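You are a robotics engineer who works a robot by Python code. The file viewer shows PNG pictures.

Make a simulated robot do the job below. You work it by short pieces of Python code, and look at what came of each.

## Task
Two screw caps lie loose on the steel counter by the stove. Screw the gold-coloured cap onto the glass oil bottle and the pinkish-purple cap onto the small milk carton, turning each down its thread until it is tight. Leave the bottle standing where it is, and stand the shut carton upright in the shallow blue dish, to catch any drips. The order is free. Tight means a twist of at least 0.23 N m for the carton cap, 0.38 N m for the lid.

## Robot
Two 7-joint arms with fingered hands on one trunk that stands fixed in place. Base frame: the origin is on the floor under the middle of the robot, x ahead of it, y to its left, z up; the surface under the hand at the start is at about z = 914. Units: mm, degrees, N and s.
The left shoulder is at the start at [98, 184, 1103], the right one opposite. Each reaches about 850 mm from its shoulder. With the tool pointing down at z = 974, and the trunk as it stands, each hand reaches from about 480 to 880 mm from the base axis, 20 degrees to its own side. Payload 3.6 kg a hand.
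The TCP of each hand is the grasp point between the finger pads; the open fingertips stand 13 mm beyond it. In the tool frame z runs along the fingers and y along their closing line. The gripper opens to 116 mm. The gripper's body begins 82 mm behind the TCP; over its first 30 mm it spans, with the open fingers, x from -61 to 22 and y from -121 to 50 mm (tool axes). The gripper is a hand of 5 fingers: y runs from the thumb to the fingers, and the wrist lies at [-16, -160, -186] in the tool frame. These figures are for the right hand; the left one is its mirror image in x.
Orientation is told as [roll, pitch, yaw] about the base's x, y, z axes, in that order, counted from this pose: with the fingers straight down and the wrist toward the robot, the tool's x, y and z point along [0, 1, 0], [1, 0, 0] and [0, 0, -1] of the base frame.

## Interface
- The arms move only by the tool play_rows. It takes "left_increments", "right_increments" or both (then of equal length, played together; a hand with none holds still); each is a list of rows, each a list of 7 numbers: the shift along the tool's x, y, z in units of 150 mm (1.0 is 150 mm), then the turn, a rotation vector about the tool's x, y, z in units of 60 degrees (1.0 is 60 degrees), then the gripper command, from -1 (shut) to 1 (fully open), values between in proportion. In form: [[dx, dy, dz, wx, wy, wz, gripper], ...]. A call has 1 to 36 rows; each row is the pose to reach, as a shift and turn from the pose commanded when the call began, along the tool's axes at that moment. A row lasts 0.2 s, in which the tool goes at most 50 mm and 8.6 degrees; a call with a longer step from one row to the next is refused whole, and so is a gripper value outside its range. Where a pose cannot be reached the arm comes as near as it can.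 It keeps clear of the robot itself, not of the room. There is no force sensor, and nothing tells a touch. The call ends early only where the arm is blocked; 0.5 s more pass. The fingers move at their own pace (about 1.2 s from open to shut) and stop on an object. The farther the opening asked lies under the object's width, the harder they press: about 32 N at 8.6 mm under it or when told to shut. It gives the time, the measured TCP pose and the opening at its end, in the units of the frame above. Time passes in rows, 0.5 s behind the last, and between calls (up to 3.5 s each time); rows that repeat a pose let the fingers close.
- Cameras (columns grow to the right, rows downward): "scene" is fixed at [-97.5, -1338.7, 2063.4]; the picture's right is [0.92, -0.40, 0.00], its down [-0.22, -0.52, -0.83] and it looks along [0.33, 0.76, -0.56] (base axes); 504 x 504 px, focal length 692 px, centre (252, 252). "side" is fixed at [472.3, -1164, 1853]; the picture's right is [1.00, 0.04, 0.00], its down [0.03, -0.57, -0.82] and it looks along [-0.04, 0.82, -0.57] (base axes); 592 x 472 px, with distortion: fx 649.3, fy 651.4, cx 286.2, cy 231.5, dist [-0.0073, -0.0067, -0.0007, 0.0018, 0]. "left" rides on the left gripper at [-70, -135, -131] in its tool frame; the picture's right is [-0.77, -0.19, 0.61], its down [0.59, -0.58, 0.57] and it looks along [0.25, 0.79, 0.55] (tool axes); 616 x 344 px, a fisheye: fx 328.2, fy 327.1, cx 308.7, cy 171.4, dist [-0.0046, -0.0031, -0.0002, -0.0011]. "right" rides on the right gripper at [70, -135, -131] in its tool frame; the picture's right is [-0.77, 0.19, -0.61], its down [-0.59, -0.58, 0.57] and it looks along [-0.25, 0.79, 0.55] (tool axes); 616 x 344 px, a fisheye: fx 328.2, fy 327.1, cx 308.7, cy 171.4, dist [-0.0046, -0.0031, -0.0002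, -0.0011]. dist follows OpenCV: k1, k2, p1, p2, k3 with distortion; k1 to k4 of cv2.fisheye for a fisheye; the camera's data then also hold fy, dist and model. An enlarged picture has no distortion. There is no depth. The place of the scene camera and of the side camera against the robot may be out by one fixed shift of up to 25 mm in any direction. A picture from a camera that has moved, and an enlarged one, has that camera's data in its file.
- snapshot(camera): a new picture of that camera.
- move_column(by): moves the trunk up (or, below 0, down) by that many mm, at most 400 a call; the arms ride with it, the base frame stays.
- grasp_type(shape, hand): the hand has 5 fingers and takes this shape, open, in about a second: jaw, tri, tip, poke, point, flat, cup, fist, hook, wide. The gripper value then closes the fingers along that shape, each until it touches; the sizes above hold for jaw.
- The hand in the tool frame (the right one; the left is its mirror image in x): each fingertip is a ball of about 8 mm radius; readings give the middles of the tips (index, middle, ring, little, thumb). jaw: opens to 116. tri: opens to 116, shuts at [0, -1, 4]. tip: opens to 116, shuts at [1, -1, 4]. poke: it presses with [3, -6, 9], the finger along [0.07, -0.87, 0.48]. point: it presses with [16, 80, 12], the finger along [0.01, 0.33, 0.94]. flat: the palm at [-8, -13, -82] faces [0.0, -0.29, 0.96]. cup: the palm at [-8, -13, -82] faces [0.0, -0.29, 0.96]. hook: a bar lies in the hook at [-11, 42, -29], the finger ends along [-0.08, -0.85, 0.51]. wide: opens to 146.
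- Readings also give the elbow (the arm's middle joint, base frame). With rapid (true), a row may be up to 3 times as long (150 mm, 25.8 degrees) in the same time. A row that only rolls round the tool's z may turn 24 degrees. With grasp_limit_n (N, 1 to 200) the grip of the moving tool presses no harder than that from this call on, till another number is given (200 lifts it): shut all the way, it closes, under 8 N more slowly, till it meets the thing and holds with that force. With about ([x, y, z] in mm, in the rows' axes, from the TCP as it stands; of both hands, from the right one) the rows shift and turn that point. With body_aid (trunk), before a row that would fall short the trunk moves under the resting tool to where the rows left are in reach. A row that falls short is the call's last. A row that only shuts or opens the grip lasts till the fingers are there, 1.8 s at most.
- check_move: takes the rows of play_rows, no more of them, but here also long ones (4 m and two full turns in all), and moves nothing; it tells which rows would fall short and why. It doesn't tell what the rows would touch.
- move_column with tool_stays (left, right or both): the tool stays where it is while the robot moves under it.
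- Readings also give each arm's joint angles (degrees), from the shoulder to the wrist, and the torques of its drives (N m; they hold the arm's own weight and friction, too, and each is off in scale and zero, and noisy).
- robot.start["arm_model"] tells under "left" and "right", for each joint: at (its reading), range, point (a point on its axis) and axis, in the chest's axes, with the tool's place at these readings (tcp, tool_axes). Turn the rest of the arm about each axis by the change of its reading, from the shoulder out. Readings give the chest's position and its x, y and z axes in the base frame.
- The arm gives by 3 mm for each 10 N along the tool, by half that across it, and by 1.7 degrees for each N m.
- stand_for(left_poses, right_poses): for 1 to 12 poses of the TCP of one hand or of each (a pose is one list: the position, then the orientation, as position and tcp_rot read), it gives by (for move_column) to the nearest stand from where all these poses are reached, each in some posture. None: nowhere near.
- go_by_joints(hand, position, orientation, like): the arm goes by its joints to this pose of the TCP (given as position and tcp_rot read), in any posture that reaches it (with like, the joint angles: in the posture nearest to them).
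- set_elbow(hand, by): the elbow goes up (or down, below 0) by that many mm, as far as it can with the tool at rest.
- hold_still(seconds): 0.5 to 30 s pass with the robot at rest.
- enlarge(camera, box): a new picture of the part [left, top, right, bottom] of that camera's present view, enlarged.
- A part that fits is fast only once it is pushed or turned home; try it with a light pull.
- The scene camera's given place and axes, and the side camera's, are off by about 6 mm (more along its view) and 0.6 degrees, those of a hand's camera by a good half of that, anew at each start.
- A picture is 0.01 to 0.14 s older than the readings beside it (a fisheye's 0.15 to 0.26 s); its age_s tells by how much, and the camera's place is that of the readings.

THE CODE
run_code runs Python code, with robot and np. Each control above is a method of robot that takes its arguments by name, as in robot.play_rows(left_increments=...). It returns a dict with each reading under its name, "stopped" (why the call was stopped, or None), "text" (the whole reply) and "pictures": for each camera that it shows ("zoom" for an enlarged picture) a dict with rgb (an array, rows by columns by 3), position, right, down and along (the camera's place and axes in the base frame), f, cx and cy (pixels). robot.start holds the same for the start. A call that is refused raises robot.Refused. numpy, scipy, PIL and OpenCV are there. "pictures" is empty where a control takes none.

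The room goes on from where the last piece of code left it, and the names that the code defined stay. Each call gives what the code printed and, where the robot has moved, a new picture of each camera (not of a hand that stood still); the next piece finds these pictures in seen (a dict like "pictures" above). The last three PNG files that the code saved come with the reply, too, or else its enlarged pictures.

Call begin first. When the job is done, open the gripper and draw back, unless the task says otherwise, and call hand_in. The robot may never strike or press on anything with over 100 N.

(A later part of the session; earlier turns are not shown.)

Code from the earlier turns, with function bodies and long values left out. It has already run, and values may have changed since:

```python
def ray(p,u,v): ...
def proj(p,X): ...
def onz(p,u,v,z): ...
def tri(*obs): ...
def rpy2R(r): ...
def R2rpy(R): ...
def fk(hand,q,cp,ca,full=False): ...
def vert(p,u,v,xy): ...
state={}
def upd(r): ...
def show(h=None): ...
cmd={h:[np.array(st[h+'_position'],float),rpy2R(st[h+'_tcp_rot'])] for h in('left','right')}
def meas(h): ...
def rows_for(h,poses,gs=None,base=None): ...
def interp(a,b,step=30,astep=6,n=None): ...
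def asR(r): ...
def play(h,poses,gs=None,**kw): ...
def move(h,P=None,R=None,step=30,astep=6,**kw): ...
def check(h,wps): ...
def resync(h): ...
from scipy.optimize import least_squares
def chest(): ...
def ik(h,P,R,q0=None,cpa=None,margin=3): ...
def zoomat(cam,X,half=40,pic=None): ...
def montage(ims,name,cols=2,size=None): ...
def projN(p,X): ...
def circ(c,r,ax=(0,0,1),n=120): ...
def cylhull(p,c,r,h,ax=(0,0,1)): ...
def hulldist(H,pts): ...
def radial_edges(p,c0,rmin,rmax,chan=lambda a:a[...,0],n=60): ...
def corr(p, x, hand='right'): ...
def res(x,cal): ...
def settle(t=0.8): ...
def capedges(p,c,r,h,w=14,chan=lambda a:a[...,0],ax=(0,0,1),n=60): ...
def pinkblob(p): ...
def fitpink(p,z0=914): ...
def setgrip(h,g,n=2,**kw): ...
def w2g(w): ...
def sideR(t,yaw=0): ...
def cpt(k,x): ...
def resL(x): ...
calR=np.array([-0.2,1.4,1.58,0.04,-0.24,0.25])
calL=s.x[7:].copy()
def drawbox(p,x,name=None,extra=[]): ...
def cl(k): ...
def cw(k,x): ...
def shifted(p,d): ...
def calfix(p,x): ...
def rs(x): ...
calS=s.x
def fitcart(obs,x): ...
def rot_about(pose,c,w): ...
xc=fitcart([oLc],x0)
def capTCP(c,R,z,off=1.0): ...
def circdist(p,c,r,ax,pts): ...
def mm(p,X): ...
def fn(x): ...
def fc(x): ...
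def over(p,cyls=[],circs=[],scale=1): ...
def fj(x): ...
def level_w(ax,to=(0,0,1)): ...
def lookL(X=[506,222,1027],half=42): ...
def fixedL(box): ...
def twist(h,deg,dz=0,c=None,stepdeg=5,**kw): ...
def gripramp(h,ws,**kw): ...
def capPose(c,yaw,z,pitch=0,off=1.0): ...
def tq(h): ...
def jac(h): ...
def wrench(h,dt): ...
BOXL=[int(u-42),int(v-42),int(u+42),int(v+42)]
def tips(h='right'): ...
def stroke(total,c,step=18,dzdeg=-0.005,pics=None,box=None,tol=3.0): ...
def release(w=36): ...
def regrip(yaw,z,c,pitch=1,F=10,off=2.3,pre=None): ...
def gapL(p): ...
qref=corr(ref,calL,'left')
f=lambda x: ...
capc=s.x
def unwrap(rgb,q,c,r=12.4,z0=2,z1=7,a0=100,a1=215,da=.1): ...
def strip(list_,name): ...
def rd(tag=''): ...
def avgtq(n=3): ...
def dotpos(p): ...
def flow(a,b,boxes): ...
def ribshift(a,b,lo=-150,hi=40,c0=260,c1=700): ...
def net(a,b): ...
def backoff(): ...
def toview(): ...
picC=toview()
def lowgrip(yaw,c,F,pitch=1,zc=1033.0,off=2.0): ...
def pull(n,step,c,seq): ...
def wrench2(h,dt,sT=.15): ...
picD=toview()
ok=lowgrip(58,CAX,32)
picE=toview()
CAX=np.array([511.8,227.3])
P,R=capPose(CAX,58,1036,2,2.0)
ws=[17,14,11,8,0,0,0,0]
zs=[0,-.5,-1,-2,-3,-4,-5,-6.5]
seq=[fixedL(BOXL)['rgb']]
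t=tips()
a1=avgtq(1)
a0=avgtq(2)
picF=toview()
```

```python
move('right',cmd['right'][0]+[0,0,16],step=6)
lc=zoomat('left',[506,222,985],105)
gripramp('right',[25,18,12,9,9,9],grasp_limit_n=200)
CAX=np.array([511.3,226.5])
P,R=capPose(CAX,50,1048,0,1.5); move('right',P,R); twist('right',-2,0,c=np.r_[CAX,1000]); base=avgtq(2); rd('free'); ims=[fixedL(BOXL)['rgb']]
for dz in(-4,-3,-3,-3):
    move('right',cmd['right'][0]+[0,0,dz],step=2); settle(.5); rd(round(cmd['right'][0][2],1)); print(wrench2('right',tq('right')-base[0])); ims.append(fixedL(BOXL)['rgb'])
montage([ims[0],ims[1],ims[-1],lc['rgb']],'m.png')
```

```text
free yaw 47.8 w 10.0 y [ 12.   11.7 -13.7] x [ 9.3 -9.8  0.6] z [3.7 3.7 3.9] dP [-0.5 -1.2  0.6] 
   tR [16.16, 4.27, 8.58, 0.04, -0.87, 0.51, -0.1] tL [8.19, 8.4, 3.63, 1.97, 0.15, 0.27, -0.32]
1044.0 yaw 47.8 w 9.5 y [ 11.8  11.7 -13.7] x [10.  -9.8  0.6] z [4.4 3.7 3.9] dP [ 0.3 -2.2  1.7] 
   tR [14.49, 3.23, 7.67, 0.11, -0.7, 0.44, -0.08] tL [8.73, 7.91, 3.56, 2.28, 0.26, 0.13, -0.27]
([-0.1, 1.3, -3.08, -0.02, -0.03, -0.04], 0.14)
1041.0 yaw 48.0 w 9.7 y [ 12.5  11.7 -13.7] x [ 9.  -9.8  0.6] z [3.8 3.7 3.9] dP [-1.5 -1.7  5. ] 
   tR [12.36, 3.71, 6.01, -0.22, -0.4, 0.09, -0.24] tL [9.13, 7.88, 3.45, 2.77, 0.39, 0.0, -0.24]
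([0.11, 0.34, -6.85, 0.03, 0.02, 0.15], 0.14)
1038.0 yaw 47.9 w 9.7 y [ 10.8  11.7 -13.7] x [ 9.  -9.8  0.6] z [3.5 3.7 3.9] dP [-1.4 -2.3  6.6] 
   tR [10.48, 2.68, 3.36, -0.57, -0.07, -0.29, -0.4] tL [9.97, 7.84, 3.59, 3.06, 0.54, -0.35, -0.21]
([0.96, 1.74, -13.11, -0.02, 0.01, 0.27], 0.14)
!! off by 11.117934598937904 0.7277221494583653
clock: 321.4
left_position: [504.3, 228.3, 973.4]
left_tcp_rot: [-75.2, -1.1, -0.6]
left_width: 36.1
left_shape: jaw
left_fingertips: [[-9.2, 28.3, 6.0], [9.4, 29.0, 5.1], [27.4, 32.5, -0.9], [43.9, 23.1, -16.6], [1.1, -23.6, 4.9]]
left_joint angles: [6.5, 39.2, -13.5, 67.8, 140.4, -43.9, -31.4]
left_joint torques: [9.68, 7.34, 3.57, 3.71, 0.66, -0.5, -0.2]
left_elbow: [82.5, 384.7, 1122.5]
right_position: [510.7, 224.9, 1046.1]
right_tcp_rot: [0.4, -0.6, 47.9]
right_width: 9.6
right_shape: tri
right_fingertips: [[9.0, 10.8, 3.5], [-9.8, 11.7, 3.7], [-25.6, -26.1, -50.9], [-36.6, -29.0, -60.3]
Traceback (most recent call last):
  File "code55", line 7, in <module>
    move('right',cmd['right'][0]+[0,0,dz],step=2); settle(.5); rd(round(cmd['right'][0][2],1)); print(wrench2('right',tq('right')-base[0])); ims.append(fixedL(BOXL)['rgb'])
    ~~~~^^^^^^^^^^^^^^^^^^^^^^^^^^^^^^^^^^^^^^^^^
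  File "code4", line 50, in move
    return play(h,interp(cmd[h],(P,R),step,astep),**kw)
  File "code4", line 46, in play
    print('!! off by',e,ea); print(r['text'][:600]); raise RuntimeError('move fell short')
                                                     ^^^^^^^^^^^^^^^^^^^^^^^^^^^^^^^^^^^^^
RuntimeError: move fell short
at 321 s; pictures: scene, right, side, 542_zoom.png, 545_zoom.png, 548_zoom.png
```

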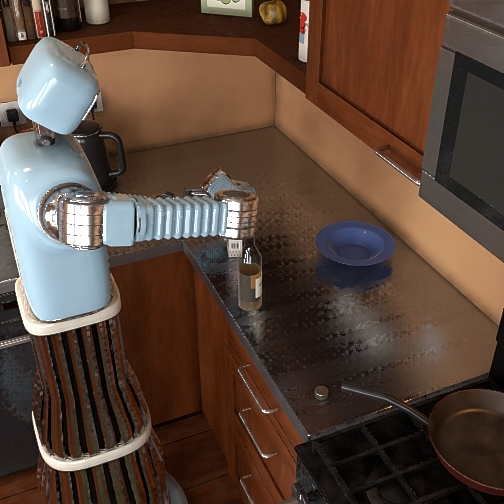

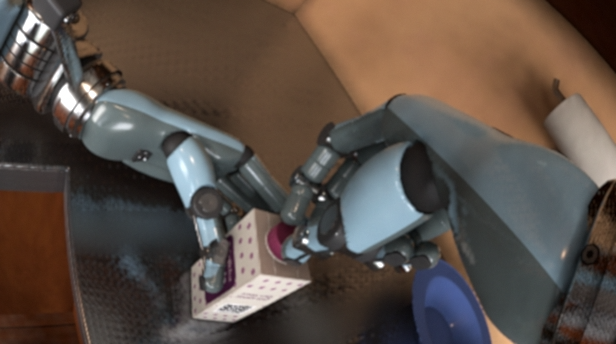

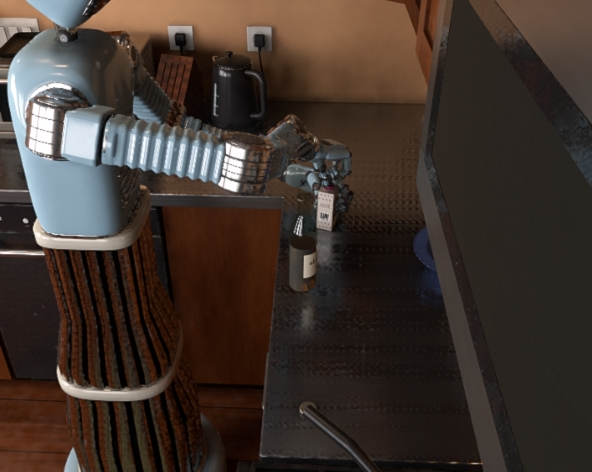

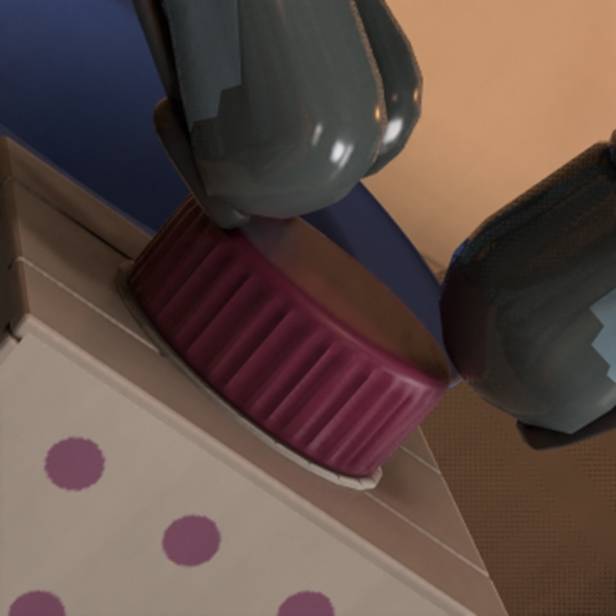

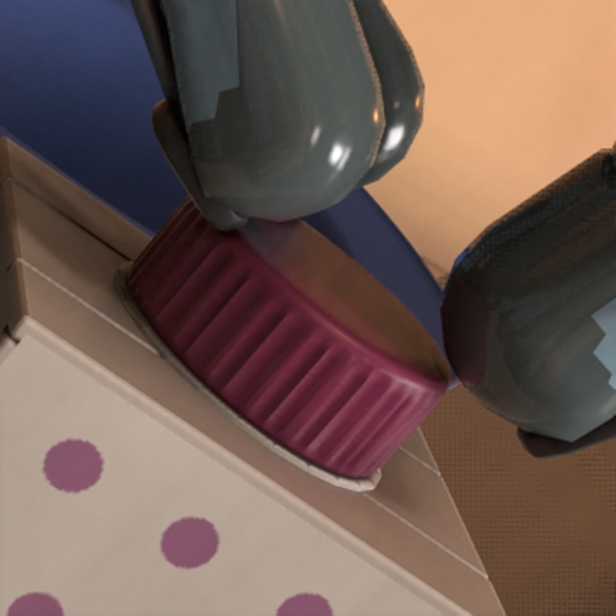

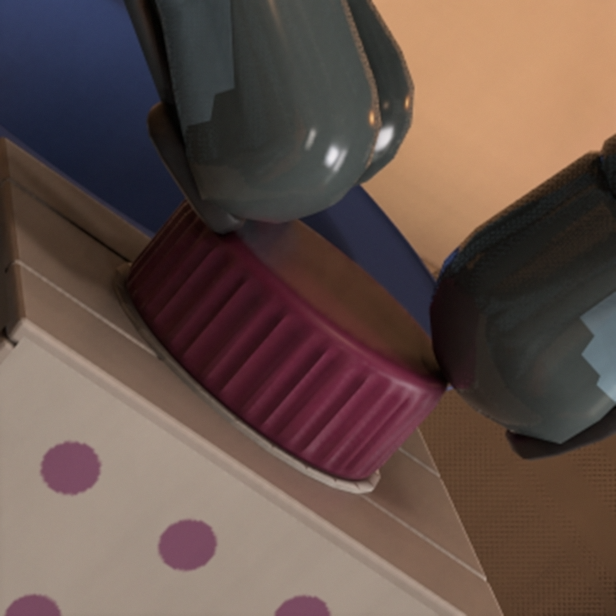

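```python
P,R=cmd['right']; play('right',[(P+[0,0,z],R) for z in(4,8,12,16,22,30,45,65,90)])
move('right',[506,200,1215],[0,0,50],step=20); setgrip('right',w2g(60)); settle(.5)
picG=fixedL(BOXL); print(net(picF['rgb'],picG['rgb']))
# take the preload off, then open
move('left',cmd['left'][0]+[0,0,1.5]); gripramp('left',[28,32,36,40,45,52,60,70,80,80]); settle(.6); show('left')
lc=zoomat('left',[506,222,985],105); rc=zoomat('right',[510,226,990],45)
montage([lc['rgb'],rc['rgb']],'m.png')
```

```text
(np.float64(-0.5), np.float64(0.99))
left [504.5, 226.6, 972.8] [-74.8, -0.7, -0.6] w 80.6 q [6.4, 39.9, -14.2, 68.7, 140.7, -43.0, -31.1] elb [83.8, 384.9, 1121.9]
t 331.2 chest [5.3, 0.5, 1361.6] [0.9999, 0.0, -0.0154]
at 331 s; pictures: scene, right, left, side, m.png
```

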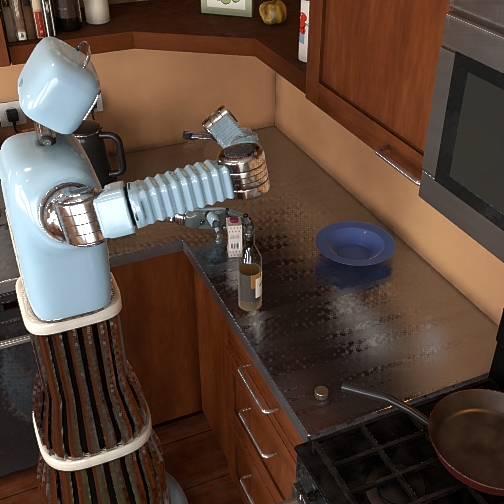

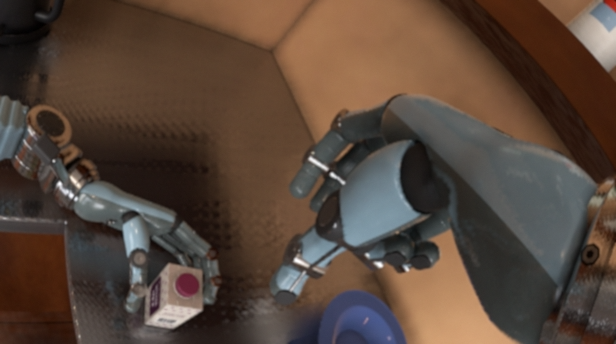

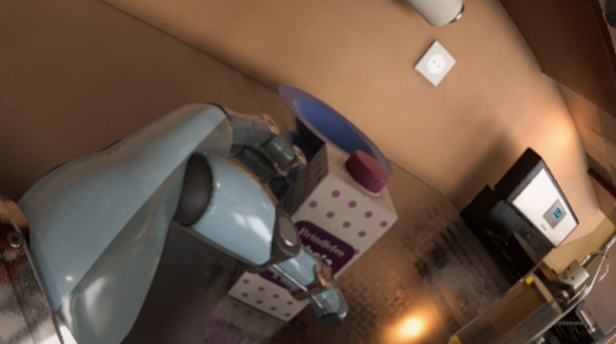

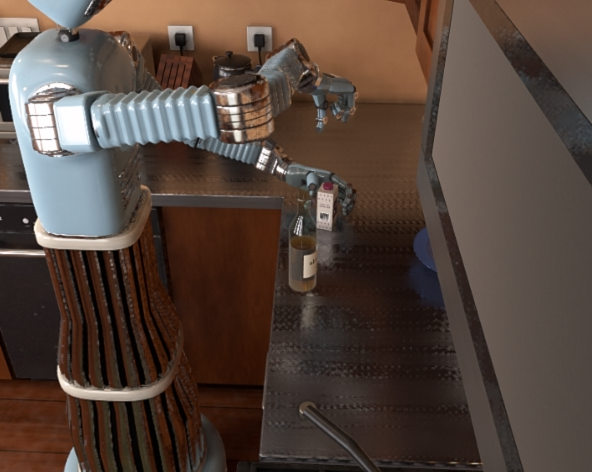

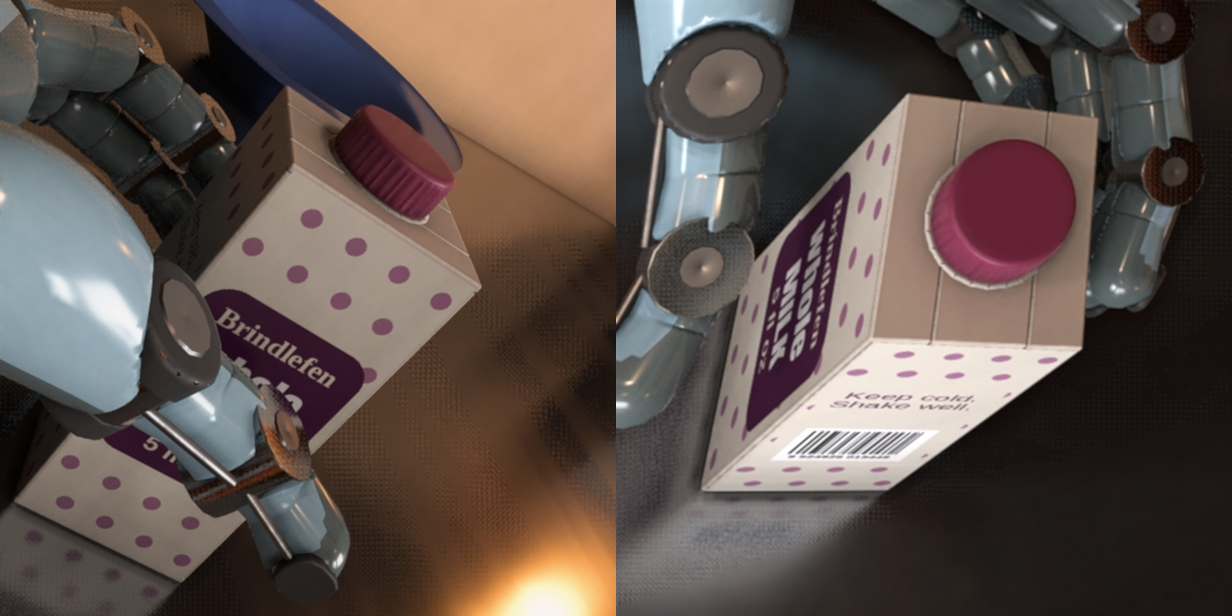

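```python
oLc=(corr(lc,calL,'left'),dict(D=(287,86),A=(292,161),B=(482,288),A0=(15,501),B0=(180,582)))
oRc=(corr(rc,calR,'right'),dict(A=(907-616,94),B=(872-616,339),C=(1083-616,347),D=(1097-616,119),B0=(701-616,490),C0=(889-616,490)))
xa=fitcart([oLc],xc); xb=fitcart([oRc],xc); cartpose=(xa+xb)/2
setgrip('left',w2g(100)); P,R=cmd['left']; move('left',P-R[:,2]*70,step=15); move('left',cmd['left'][0]+[-20,0,60],step=20)
bv=[]
move('right',[490,30,1240],[0,0,35],step=25)
for P,r in[([470,-20,1240],[0,0,20]),([470,-90,1230],[0,0,60]),([470,-165,1215],[0,0,20])]:
    move('right',P,r,step=25); settle(); bv.append(zoomat('right',[452,-10,1135],42))
bb=zoomat('right',[452,-10,990],80)
montage([b['rgb'] for b in bv]+[bb['rgb']],'m.png'); show()
```

```text
pose [503.08, 226.89, 912.26, -0.32, -0.04, -16.49] rms 0.25738093079746766 neck [ 503.2  227.5 1027.7]
pose [505.77, 225.81, 913.76, -0.21, 0.22, -15.62] rms 0.19786328347097906 neck [ 506.3  226.1 1029.2]
left [485.6, 294.7, 1052.3] [-74.8, -0.8, -0.7] w 99.7 q [0.5, 50.5, -5.7, 78.2, 140.2, -46.2, -19.9] elb [54.9, 430.2, 1161.7]
right [469.7, -167.2, 1215.3] [0.3, -0.1, 20.2] w 59.3 q [83.7, 91.3, -80.8, 134.8, 57.1, -45.7, 61.3] elb [157.6, -473.8, 1457.0]
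t 344.4 chest [5.0, -0.1, 1362.1] [0.9999, 0.0, -0.0151]
at 344 s; pictures: scene, right, left, side, m.png
```

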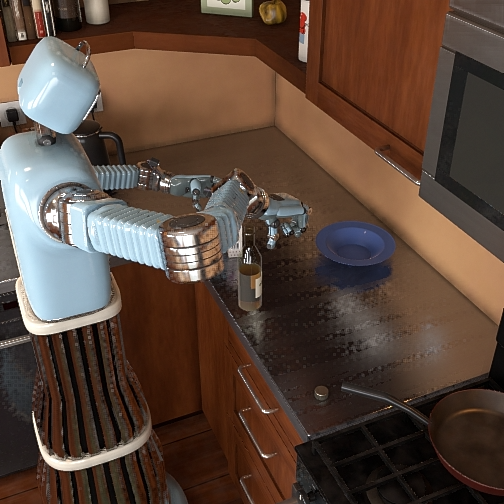

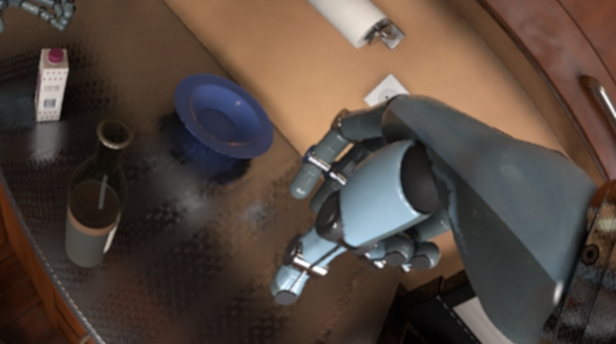

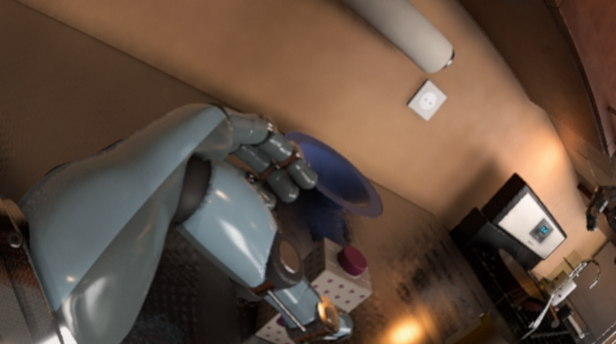

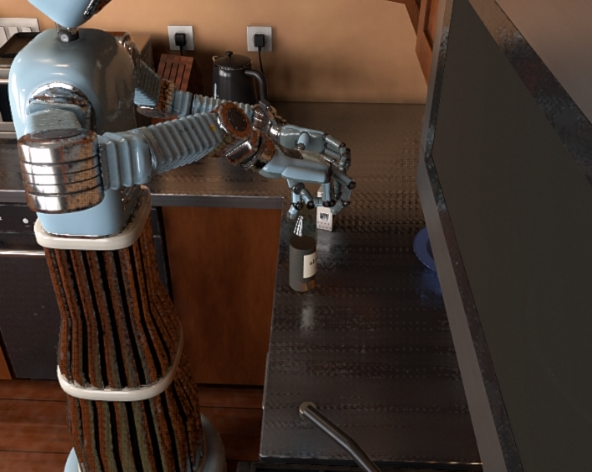

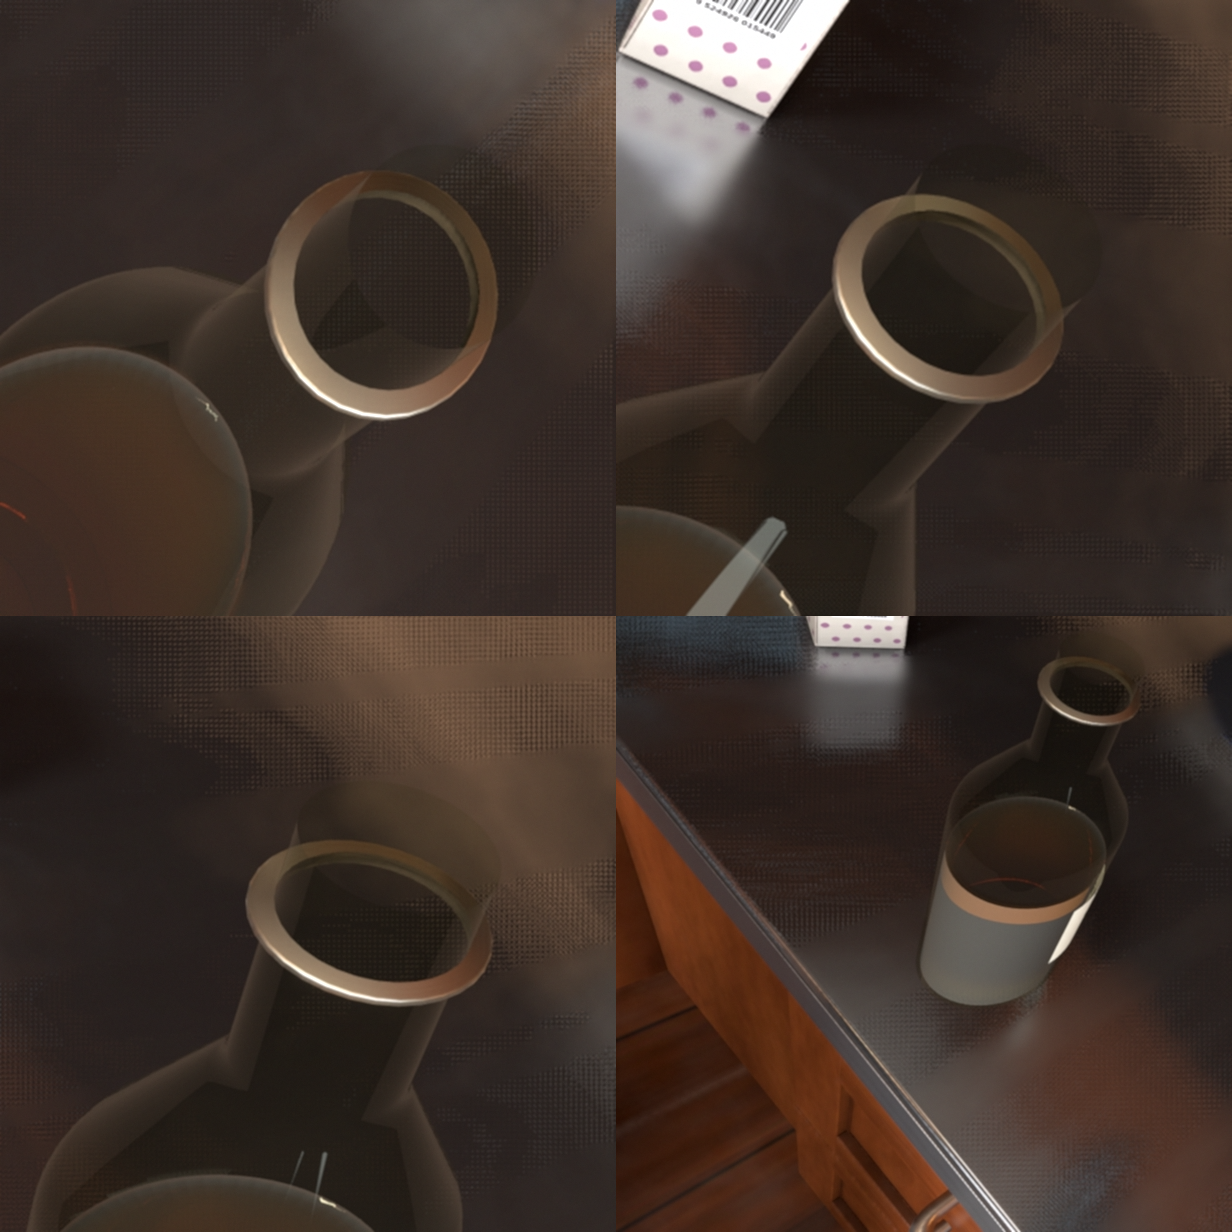

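```python
ringpts=[np.array([(265,292),(280,230),(320,188),(378,170),(440,190),(485,240),(498,300),(483,360),(440,405),(385,420),(320,400),(280,350)],float),
np.array([(833,272),(850,225),(885,201),(925,195),(985,210),(1035,255),(1063,320),(1050,375),(1000,401),(950,400),(890,370),(848,320)],float)-[616,0],
np.array([(246,903),(262,865),(300,845),(345,840),(420,858),(475,905),(493,950),(475,985),(410,1005),(340,995),(280,962),(253,930)],float)-[0,616]]
toppts=[np.array([(425,147),(480,160),(525,205),(540,250),(350,240),(375,168)],float),np.array([(970,144),(1030,160),(1085,210),(1100,255),(918,180)],float)-[616,0],np.array([(350,779),(420,788),(480,822),(501,865),(297,820)],float)-[0,616]]
Q=[corr(b,calR,'right') for b in bv]
def fb(x):
    o=[hulldist(cylhull(q,x[:3]-[0,0,.7],x[3],1.4),p)*mm(q,x[:3]) for q,p in zip(Q,ringpts)]
    o+=[circdist(q,x[:3]+[0,0,x[5]],x[4],(0,0,1),p)*mm(q,x[:3])*.5 for q,p in zip(Q,toppts)]
    return np.concatenate(o)
s=least_squares(fb,[452,-10,1135,16,13,14]); ring=s.x; print(np.round(ring,2).tolist(),s.fun.std())
qb=corr(bb,calR,'right')
bp=np.array([(920,965),(930,990),(975,1004),(1025,992),(1048,965),(935,885),(947,815),(1128,810),(1110,870),(1080,920)],float)-[616,616]
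f=lambda x: hulldist(cylhull(qb,[x[0],x[1],914],x[2],x[3]),bp)
s=least_squares(f,[452,-10,30,150],loss='soft_l1'); print(s.x,s.fun)
move('right',[460,-330,1130],[0,0,-10],step=25); settle(); gv=[zoomat('right',[470,-385,925],40)]; show('right')
```

```text
[451.72, -16.14, 1144.8, 15.42, 12.58, 16.06] 0.8229248241928196
[454.9 -12.5  31.1 147.2] [-0.5  3.2 -0.  -1.6 -7.4 -1.6  0.8  0.   4.1  0.2]
right [459.5, -332.2, 1129.1] [0.3, 0.2, -10.1] w 59.3 q [64.2, 101.5, -83.3, 133.0, 31.1, -48.8, 89.2] elb [96.7, -491.5, 1439.4]
t 347.4 chest [4.9, -0.2, 1362.1] [0.9999, 0.0, -0.0151]
at 347 s; pictures: scene, right, side, 586_zoom.png
```

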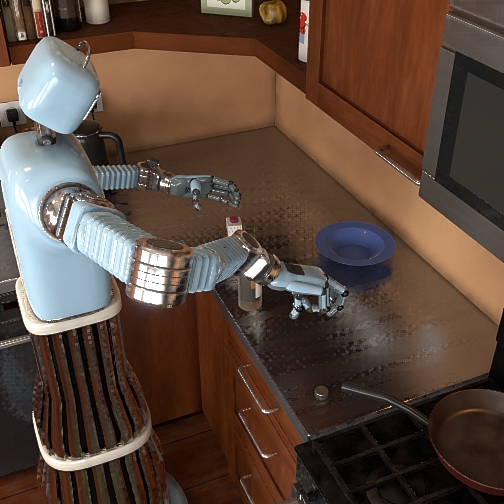

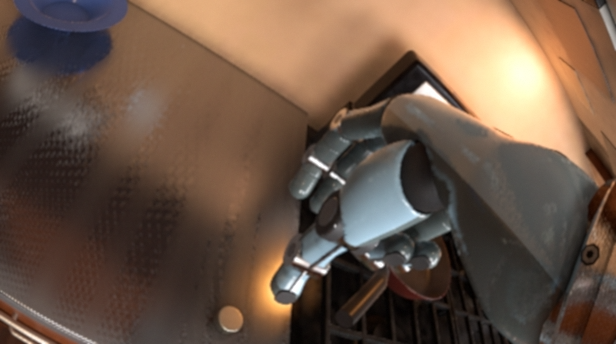

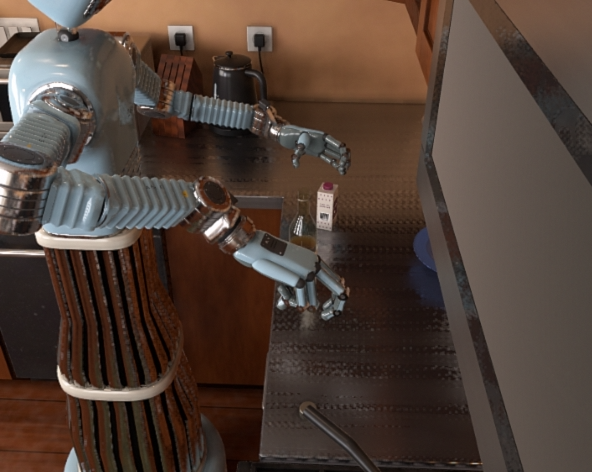

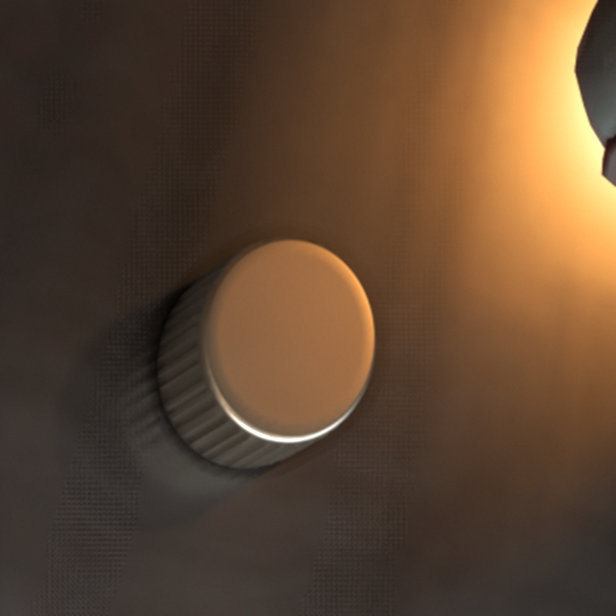

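```python
q=corr(gv[0],calR,'right')
gp=np.array([(290,239),(330,250),(362,290),(376,340),(366,390),(335,428),(290,455),(245,470),(200,456),(168,420),(158,370),(170,315),(200,278),(250,248)],float)
f=lambda x: hulldist(cylhull(q,[x[0],x[1],914],x[2],x[3]),gp)
s=least_squares(f,[470,-385,15,17],loss='soft_l1'); gold=s.x; print(gold,s.fun)
print('handle tip',tri((seen['right'],343,319),(calfix(seen['side'],calS),305,408)),tri((seen['right'],343,319),(shifted(seen['scene'],calS[:3]),342,387)))
move('right',[gold[0]-5,gold[1]+15,1010],[0,0,-15],step=20); settle(); gv.append(zoomat('right',[*gold[:2],925],45)); show('right')
```

```text
[ 469.4 -378.4   15.2   15.3] [-0.9  1.2 -1.3  0.5  0.5 -0.8  0.   0.3 -0.2  0.6 -1.   0.3  2.4 -0.8]
handle tip (array([ 468.5, -457.5, 1023.4]), [0.5, 0.5]) (array([ 473.5, -462.6, 1019.2]), [2.9, 2.9])
right [462.3, -366.4, 1010.6] [-0.1, 0.1, -14.9] w 59.3 q [52.5, 89.7, -89.9, 120.6, 8.0, -47.6, 107.4] elb [136.1, -487.4, 1381.6]
t 350.1 chest [5.5, 0.5, 1360.1] [0.9999, 0.0, -0.0156]
at 350 s; pictures: scene, right, side, 591_zoom.png
```

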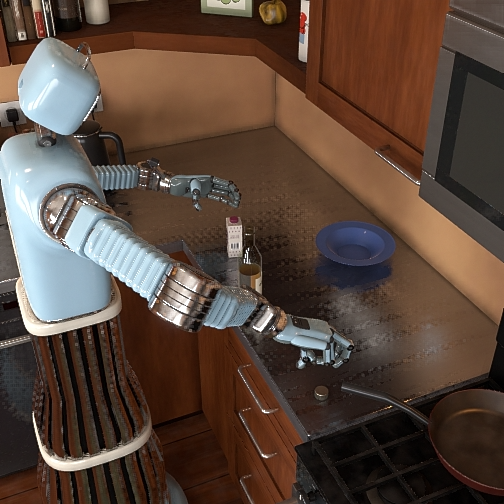

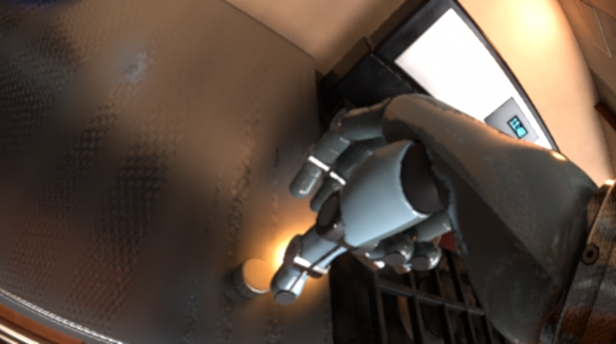

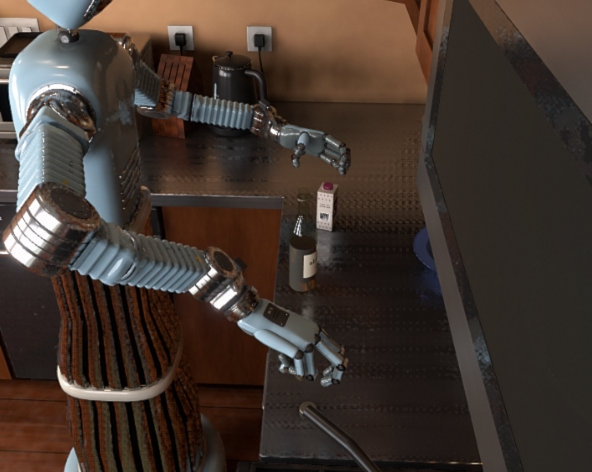

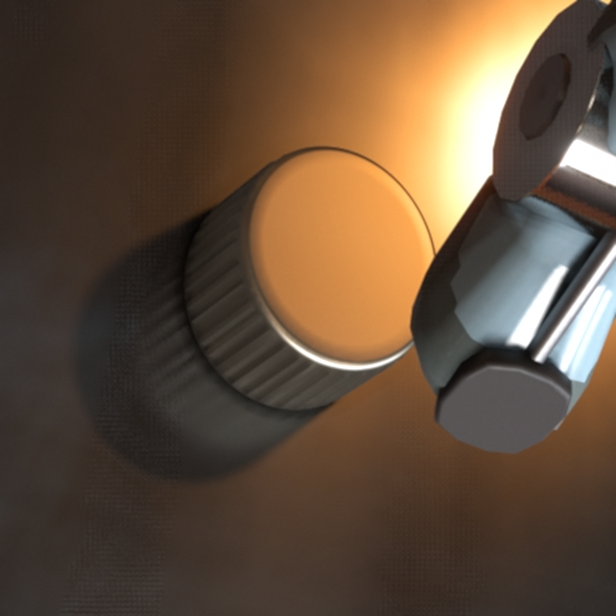

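```python
q=corr(gv[1],calR,'right')
gp2=np.array([(320,146),(370,158),(412,198),(436,250),(270,165),(235,192),(200,224),(184,280),(195,335),(230,385),(290,410),(325,405),(365,380)],float)
f=lambda x: hulldist(cylhull(q,[x[0],x[1],914],x[2],x[3]),gp2)
s=least_squares(f,gold,loss='soft_l1'); gold2=s.x; print(gold2,s.fun)
GC=(gold[:2]*.35+gold2[:2]*.65)
setgrip('right',w2g(48))
Rg=rpy2R([-3,0,-3]); print(Rg)
def gp_(z): return np.r_[GC,z]-Rg@np.array([0,1.5,4.5])+[0,0,-4.5]
move('right',gp_(1000)+[0,8,0],Rg,step=15); move('right',gp_(965)+[0,4,0],Rg,step=10); settle(); show('right')
s1=zoomat('side',[478,-450,1010],45); s2=zoomat('scene',[478,-440,1010],45)
```

```text
[ 471.6 -378.6   15.2   15.4] [-0.7  0.5 -0.6  0.5 -0.5  0.4  1.2 -0.1 -0.8  0.4  0.1  0.4 -0.7]
[[ 0.1  1.  -0. ]
 [ 1.  -0.1 -0.1]
 [-0.1  0.  -1. ]]
right [467.9, -376.4, 964.6] [-3.0, -0.1, -3.3] w 48.6 q [46.7, 85.9, -90.4, 110.1, -5.1, -34.4, 106.9] elb [143.1, -486.3, 1361.6]
t 354.3 chest [4.8, -0.4, 1365.2] [0.9999, 0.0, -0.0146]
at 354 s; pictures: scene, right, side, 598_zoom.png, 600_zoom.png
```

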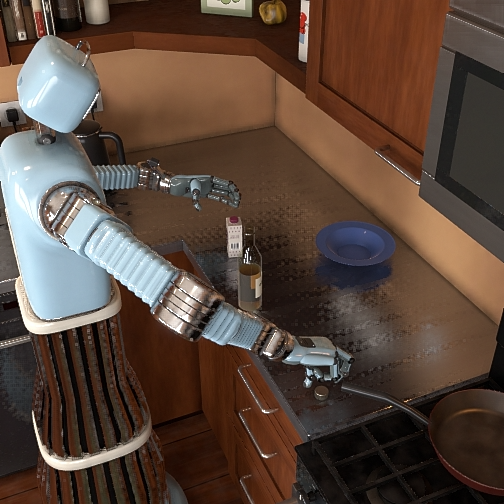

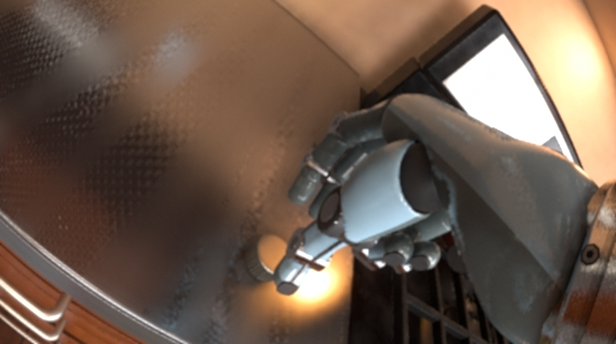

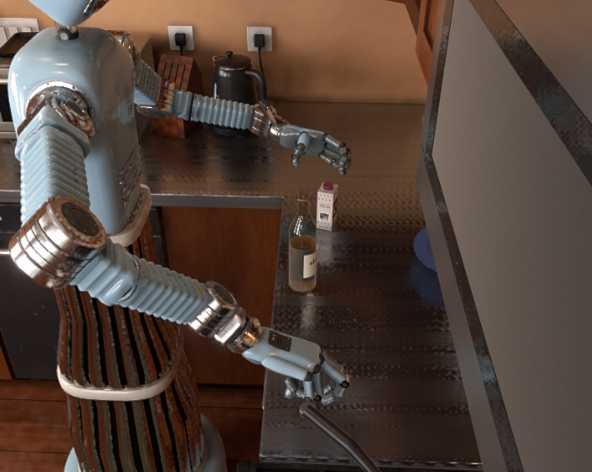

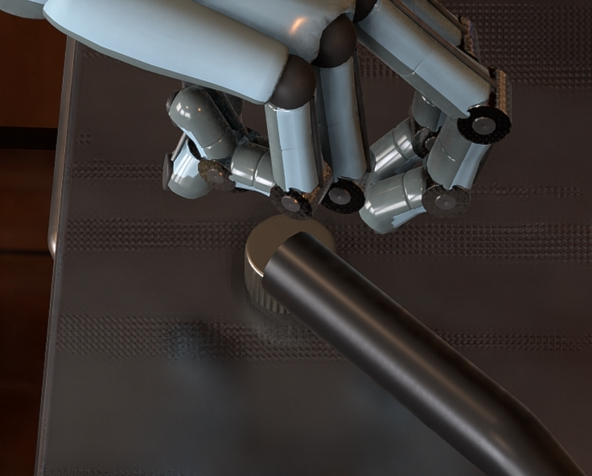

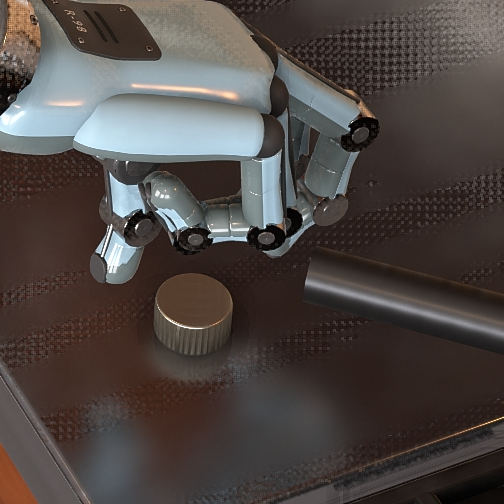

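```python
kn=tri((s1,294,82),(s2,272,132)); ht=tri((s1,283,254),(s2,310,275)); ct=tri((s1,289,246),(s2,193,299)); print(kn,ht,ct,'handle-knuckle',ht[0]-kn[0],'handle-cap',ht[0]-ct[0])
```

```text
(array([ 475.9, -448.6, 1079.4]), [0.4, 0.4]) (array([ 473.9, -484.6, 1042.6]), [1.1, 1.1]) (array([ 476. , -402.6,  951. ]), [0.1, 0.1]) handle-knuckle [ -2.  -36.  -36.8] handle-cap [ -2.1 -81.9  91.6]
at 354 s; pictures: none, as the robot has not moved
```

```python
move('right',gp_(940)+[0,0.7,0],Rg,step=8); move('right',gp_(928.5)+[0,0.7,0],Rg,step=4); settle(.6); rd('down'); s0=zoomat('scene',[478,-390,945],28)
gripramp('right',[42,37,33,30,27,24,21,18,15,0,0],grasp_limit_n=14); settle(.5); rd('grip'); s1=zoomat('scene',[478,-390,945],28)
move('right',cmd['right'][0]+[0,3,20],step=5); settle(.6); rd('lift'); s2=zoomat('scene',[478,-390,965],28); r1=zoomat('right',[*GC,945],55)
montage([s0['rgb'],s1['rgb'],s2['rgb'],r1['rgb']],'m.png')
```

```text
down yaw -3.2 w 48.6 y [ 31.7  31.5 -32.3] x [ 8.4 -9.9 -0.7] z [5.  4.6 4.9] dP [-0.4 -1.6  0.1] 
   tR [8.63, 12.54, 6.85, -0.44, -0.84, -0.5, -0.17] tL [8.63, 10.72, 6.32, 2.73, 1.02, 0.13, -0.18]
grip yaw -3.2 w 24.8 y [ 20.   20.  -20.3] x [  9.1 -10.1   0. ] z [4.9 4.8 3.4] dP [-0.2 -1.5  0.5] 
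   tR [7.64, 12.05, 5.53, -0.06, -0.66, -0.39, -0.11] tL [8.65, 10.89, 6.15, 2.62, 0.99, 0.12, -0.16]
lift yaw -3.2 w 24.7 y [ 20.   20.  -20.3] x [  9.1 -10.1   0. ] z [4.9 4.8 3.4] dP [-0.7 -1.8  0.4] 
   tR [8.56, 12.45, 6.69, -0.36, -0.97, -0.41, -0.14] tL [8.71, 11.16, 6.22, 2.54, 0.98, 0.1, -0.16]
at 363 s; pictures: scene, right, side, m.png
```

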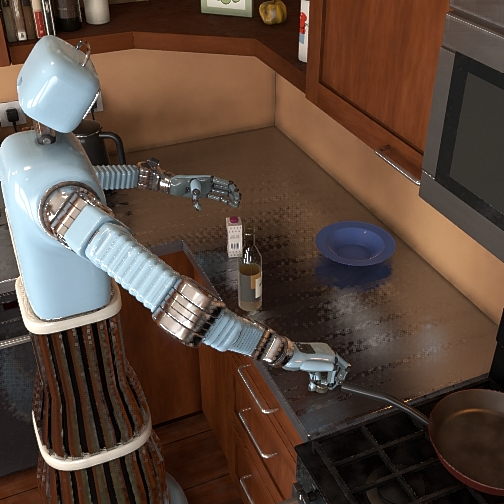

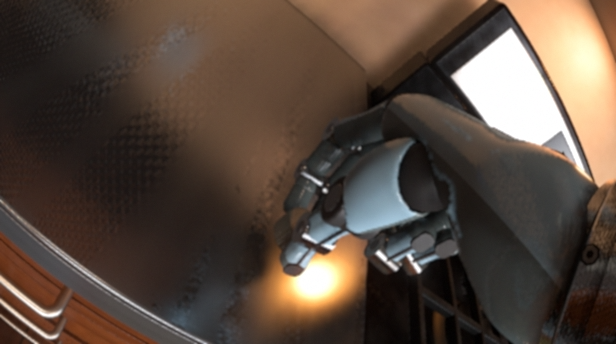

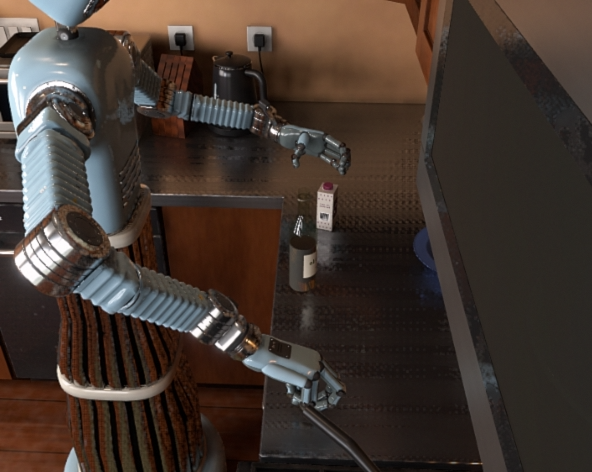

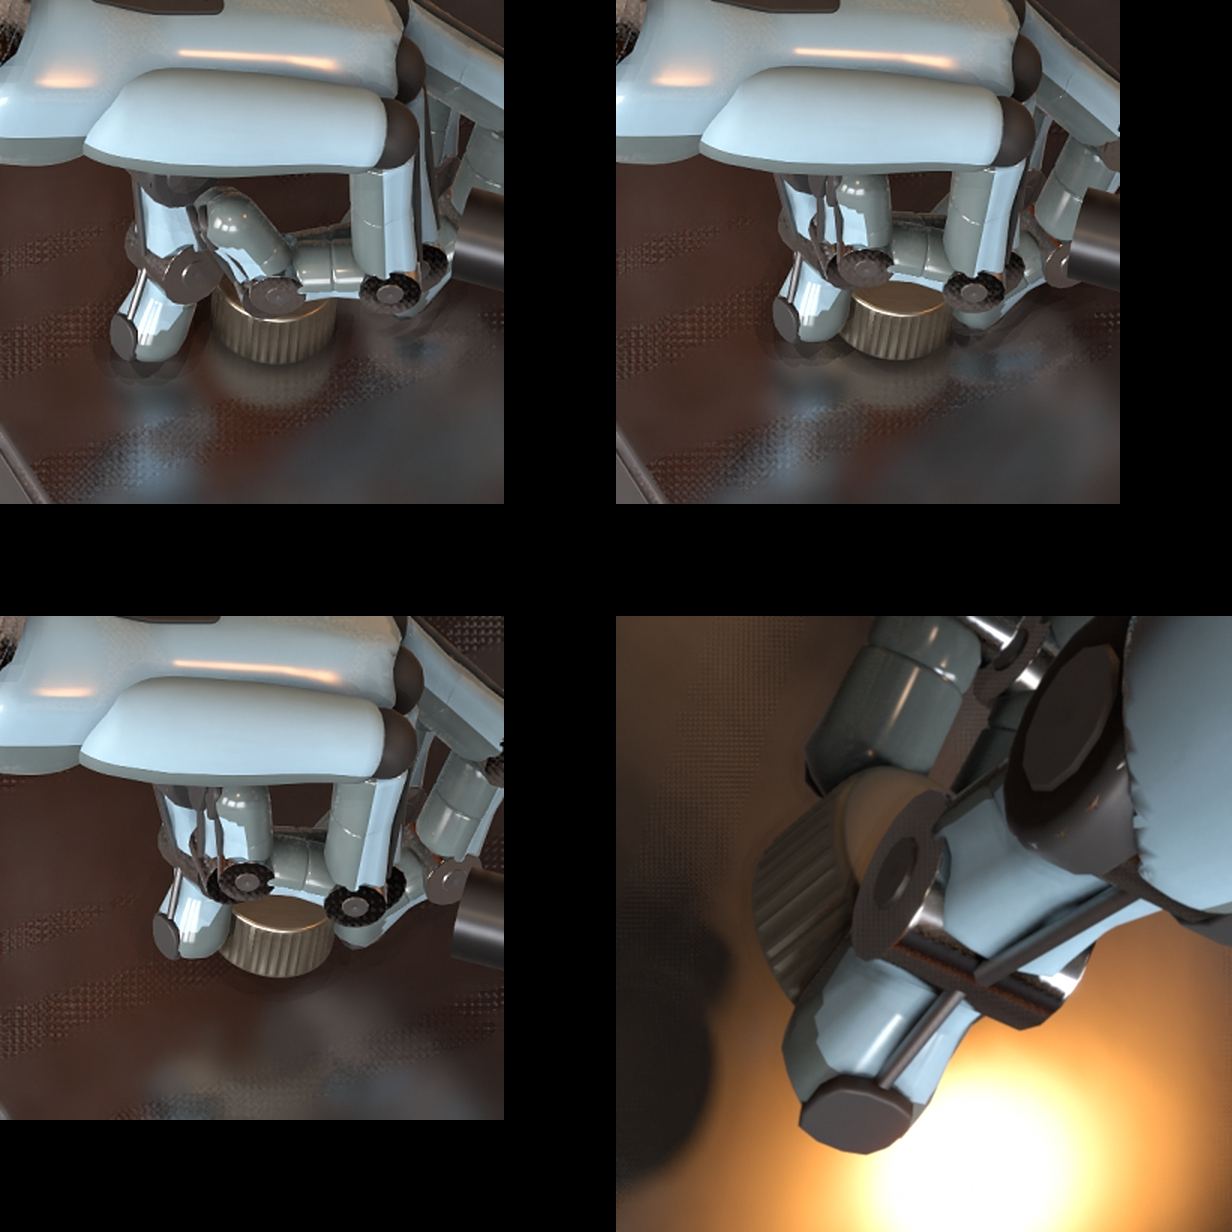

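```python
move('right',cmd['right'][0]+[0,15,70],step=12); move('right',[470,-300,1130],[0,0,5],step=25); move('right',[465,-200,1215],[0,0,30],step=25); rd('park')
BC=np.array([453,-14.5]); RB=sideR(15,0); GB=np.r_[BC,1028]+[0,2,0]
wps=[([470,290,1130],RB),([450,110,1130],RB),(GB-RB[:,2]*85,RB),(GB,RB)]
print(check('left',wps))
setgrip('left',1)
for P,R in wps[:3]: move('left',P,R,step=22)
settle(); show('left')
lb1=zoomat('left',[*BC,1140],35); lb2=zoomat('left',[*BC,1030],110)
```

```text
park yaw 30.2 w 23.7 y [ 20.   20.  -19.9] x [  9.1 -10.1  -1.3] z [4.9 4.8 4.5] dP [-1.  -2.3  1.8] 
   tR [8.96, 2.86, 7.91, -1.91, -0.36, 0.94, -0.13] tL [9.04, 10.25, 6.2, 2.52, 0.99, 0.08, -0.14]
every row is in reach
left fingertips at the last pose, as now bent (base frame): [[510.0, -20.0, 1035.0], [510.0, -15.0, 1018.0], [512.0, -5.0, 1001.0], [514.0, 15.0, 990.0], [394.0, -15.0, 1027.0]]
left [452.4, 70.3, 1049.9] [-75.0, 0.0, -0.1] w 115.0 q [4.7, 50.7, -37.1, 110.3, 112.3, -0.3, 8.0] elb [71.1, 421.1, 1154.0]
t 375.7 chest [4.3, 0.4, 1362.6] [0.9999, 0.0, -0.0152]
at 376 s; pictures: scene, right, left, side, 628_zoom.png, 630_zoom.png
```

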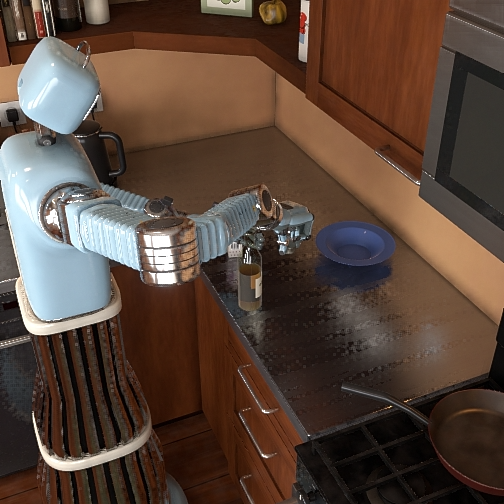

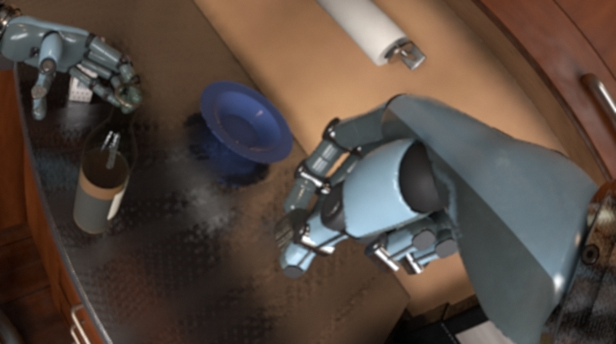

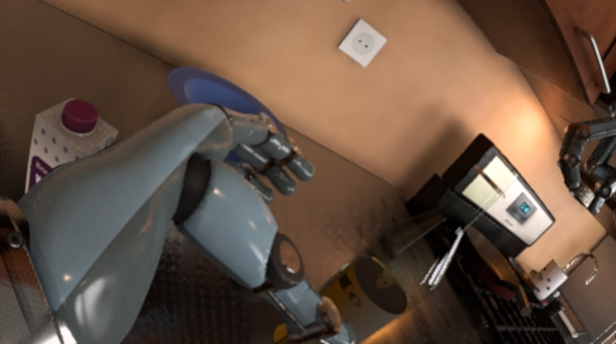

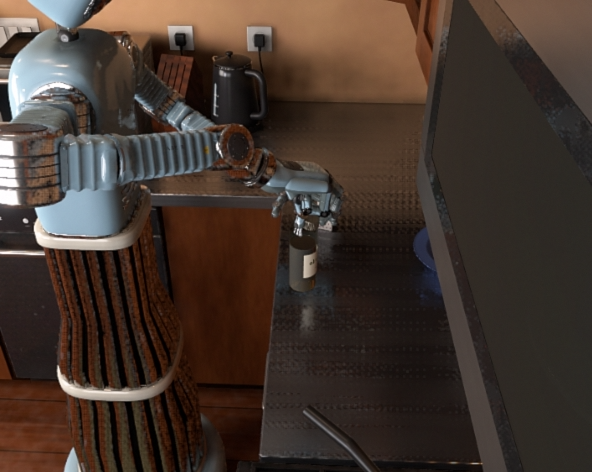

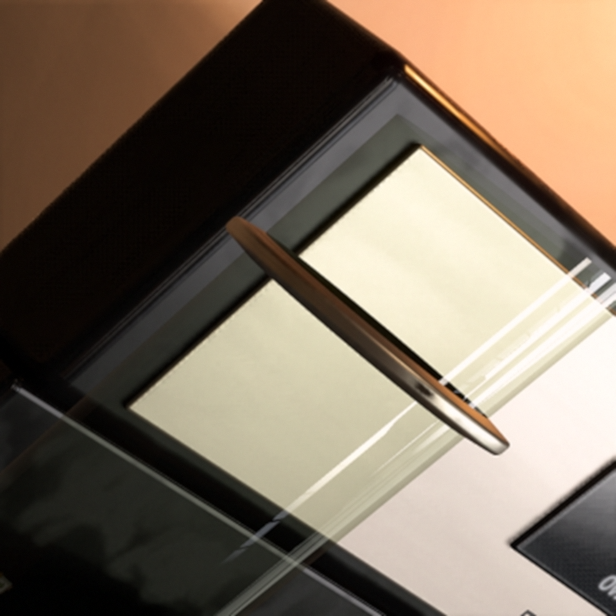

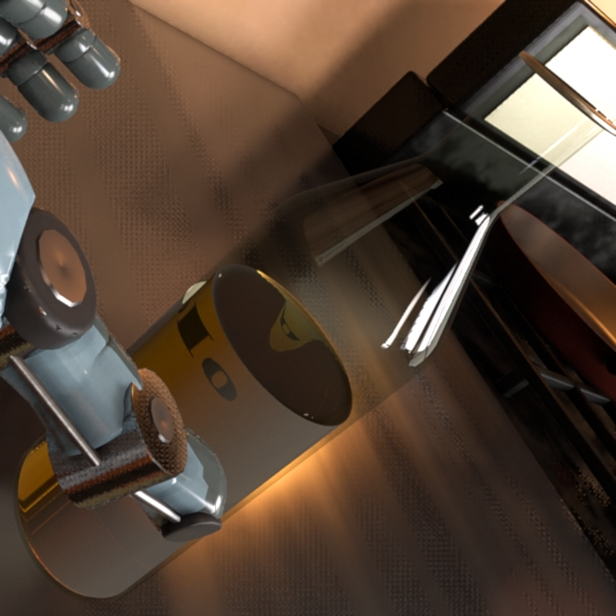

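```python
ql=corr(lb1,calL,'left')
X,e=tri((ql,368.5,335.5),(Q[0],381,295),(Q[1],948-616,298),(Q[2],369,922-616)); print(X,e)
print('ring at z',onz(Q[0],381,295,X[2]),onz(Q[1],948-616,298,X[2]),onz(Q[2],369,922-616,X[2]))
q2=corr(lb2,calL,'left')
bp=np.array([(16,490),(25,545),(60,585),(105,598),(150,570),(240,508),(330,440),(180,300)],float)
f=lambda x: np.r_[hulldist(cylhull(q2,[x[0],x[1],914],x[2],147),bp),(x[2]-31)]
s=least_squares(f,[452,-14,31],loss='soft_l1'); print(s.x,s.fun)
BC=np.array([X[0],X[1]]); GB=np.r_[BC,1028]+[0,2,0]
move('left',GB-RB[:,2]*40,RB,step=15); move('left',GB,RB,step=10); settle(.6); show('left')
gripramp('left',[100,90,80,74,74]); P,R=meas('left'); print(P+np.array(state['left_fingertips'])@R.T)
rb=zoomat('right',[*BC,1030],85)
```

```text
[ 449.7  -16.9 1144.8] [2.3, 1.3, 0.7, 1.9]
ring at z [ 450.5  -15.9 1144.8] [ 449.3  -17.8 1144.8] [ 451.8  -15.5 1144.8]
[450.1 -20.5  31.1] [-1.2  3.1  0.1 -2.9 -3.7  1.1  1.1  0.1  0.1]
left [450.6, -15.0, 1027.4] [-75.0, 0.0, -0.1] w 115.0 q [17.3, 45.8, -57.2, 108.2, 121.9, 16.5, -1.6] elb [127.3, 394.0, 1143.6]
t 378.7 chest [4.3, 0.4, 1362.6] [0.9999, 0.0, -0.0152]
[[ 494.9  -20.8 1033.8]
 [ 497.1  -16.4 1016.4]
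 [ 496.3   -6.4 1000. ]
 [ 498.9   13.4  989.2]
 [ 405.6  -18.2 1025.8]]
at 382 s; pictures: scene, left, side, 637_zoom.png
```

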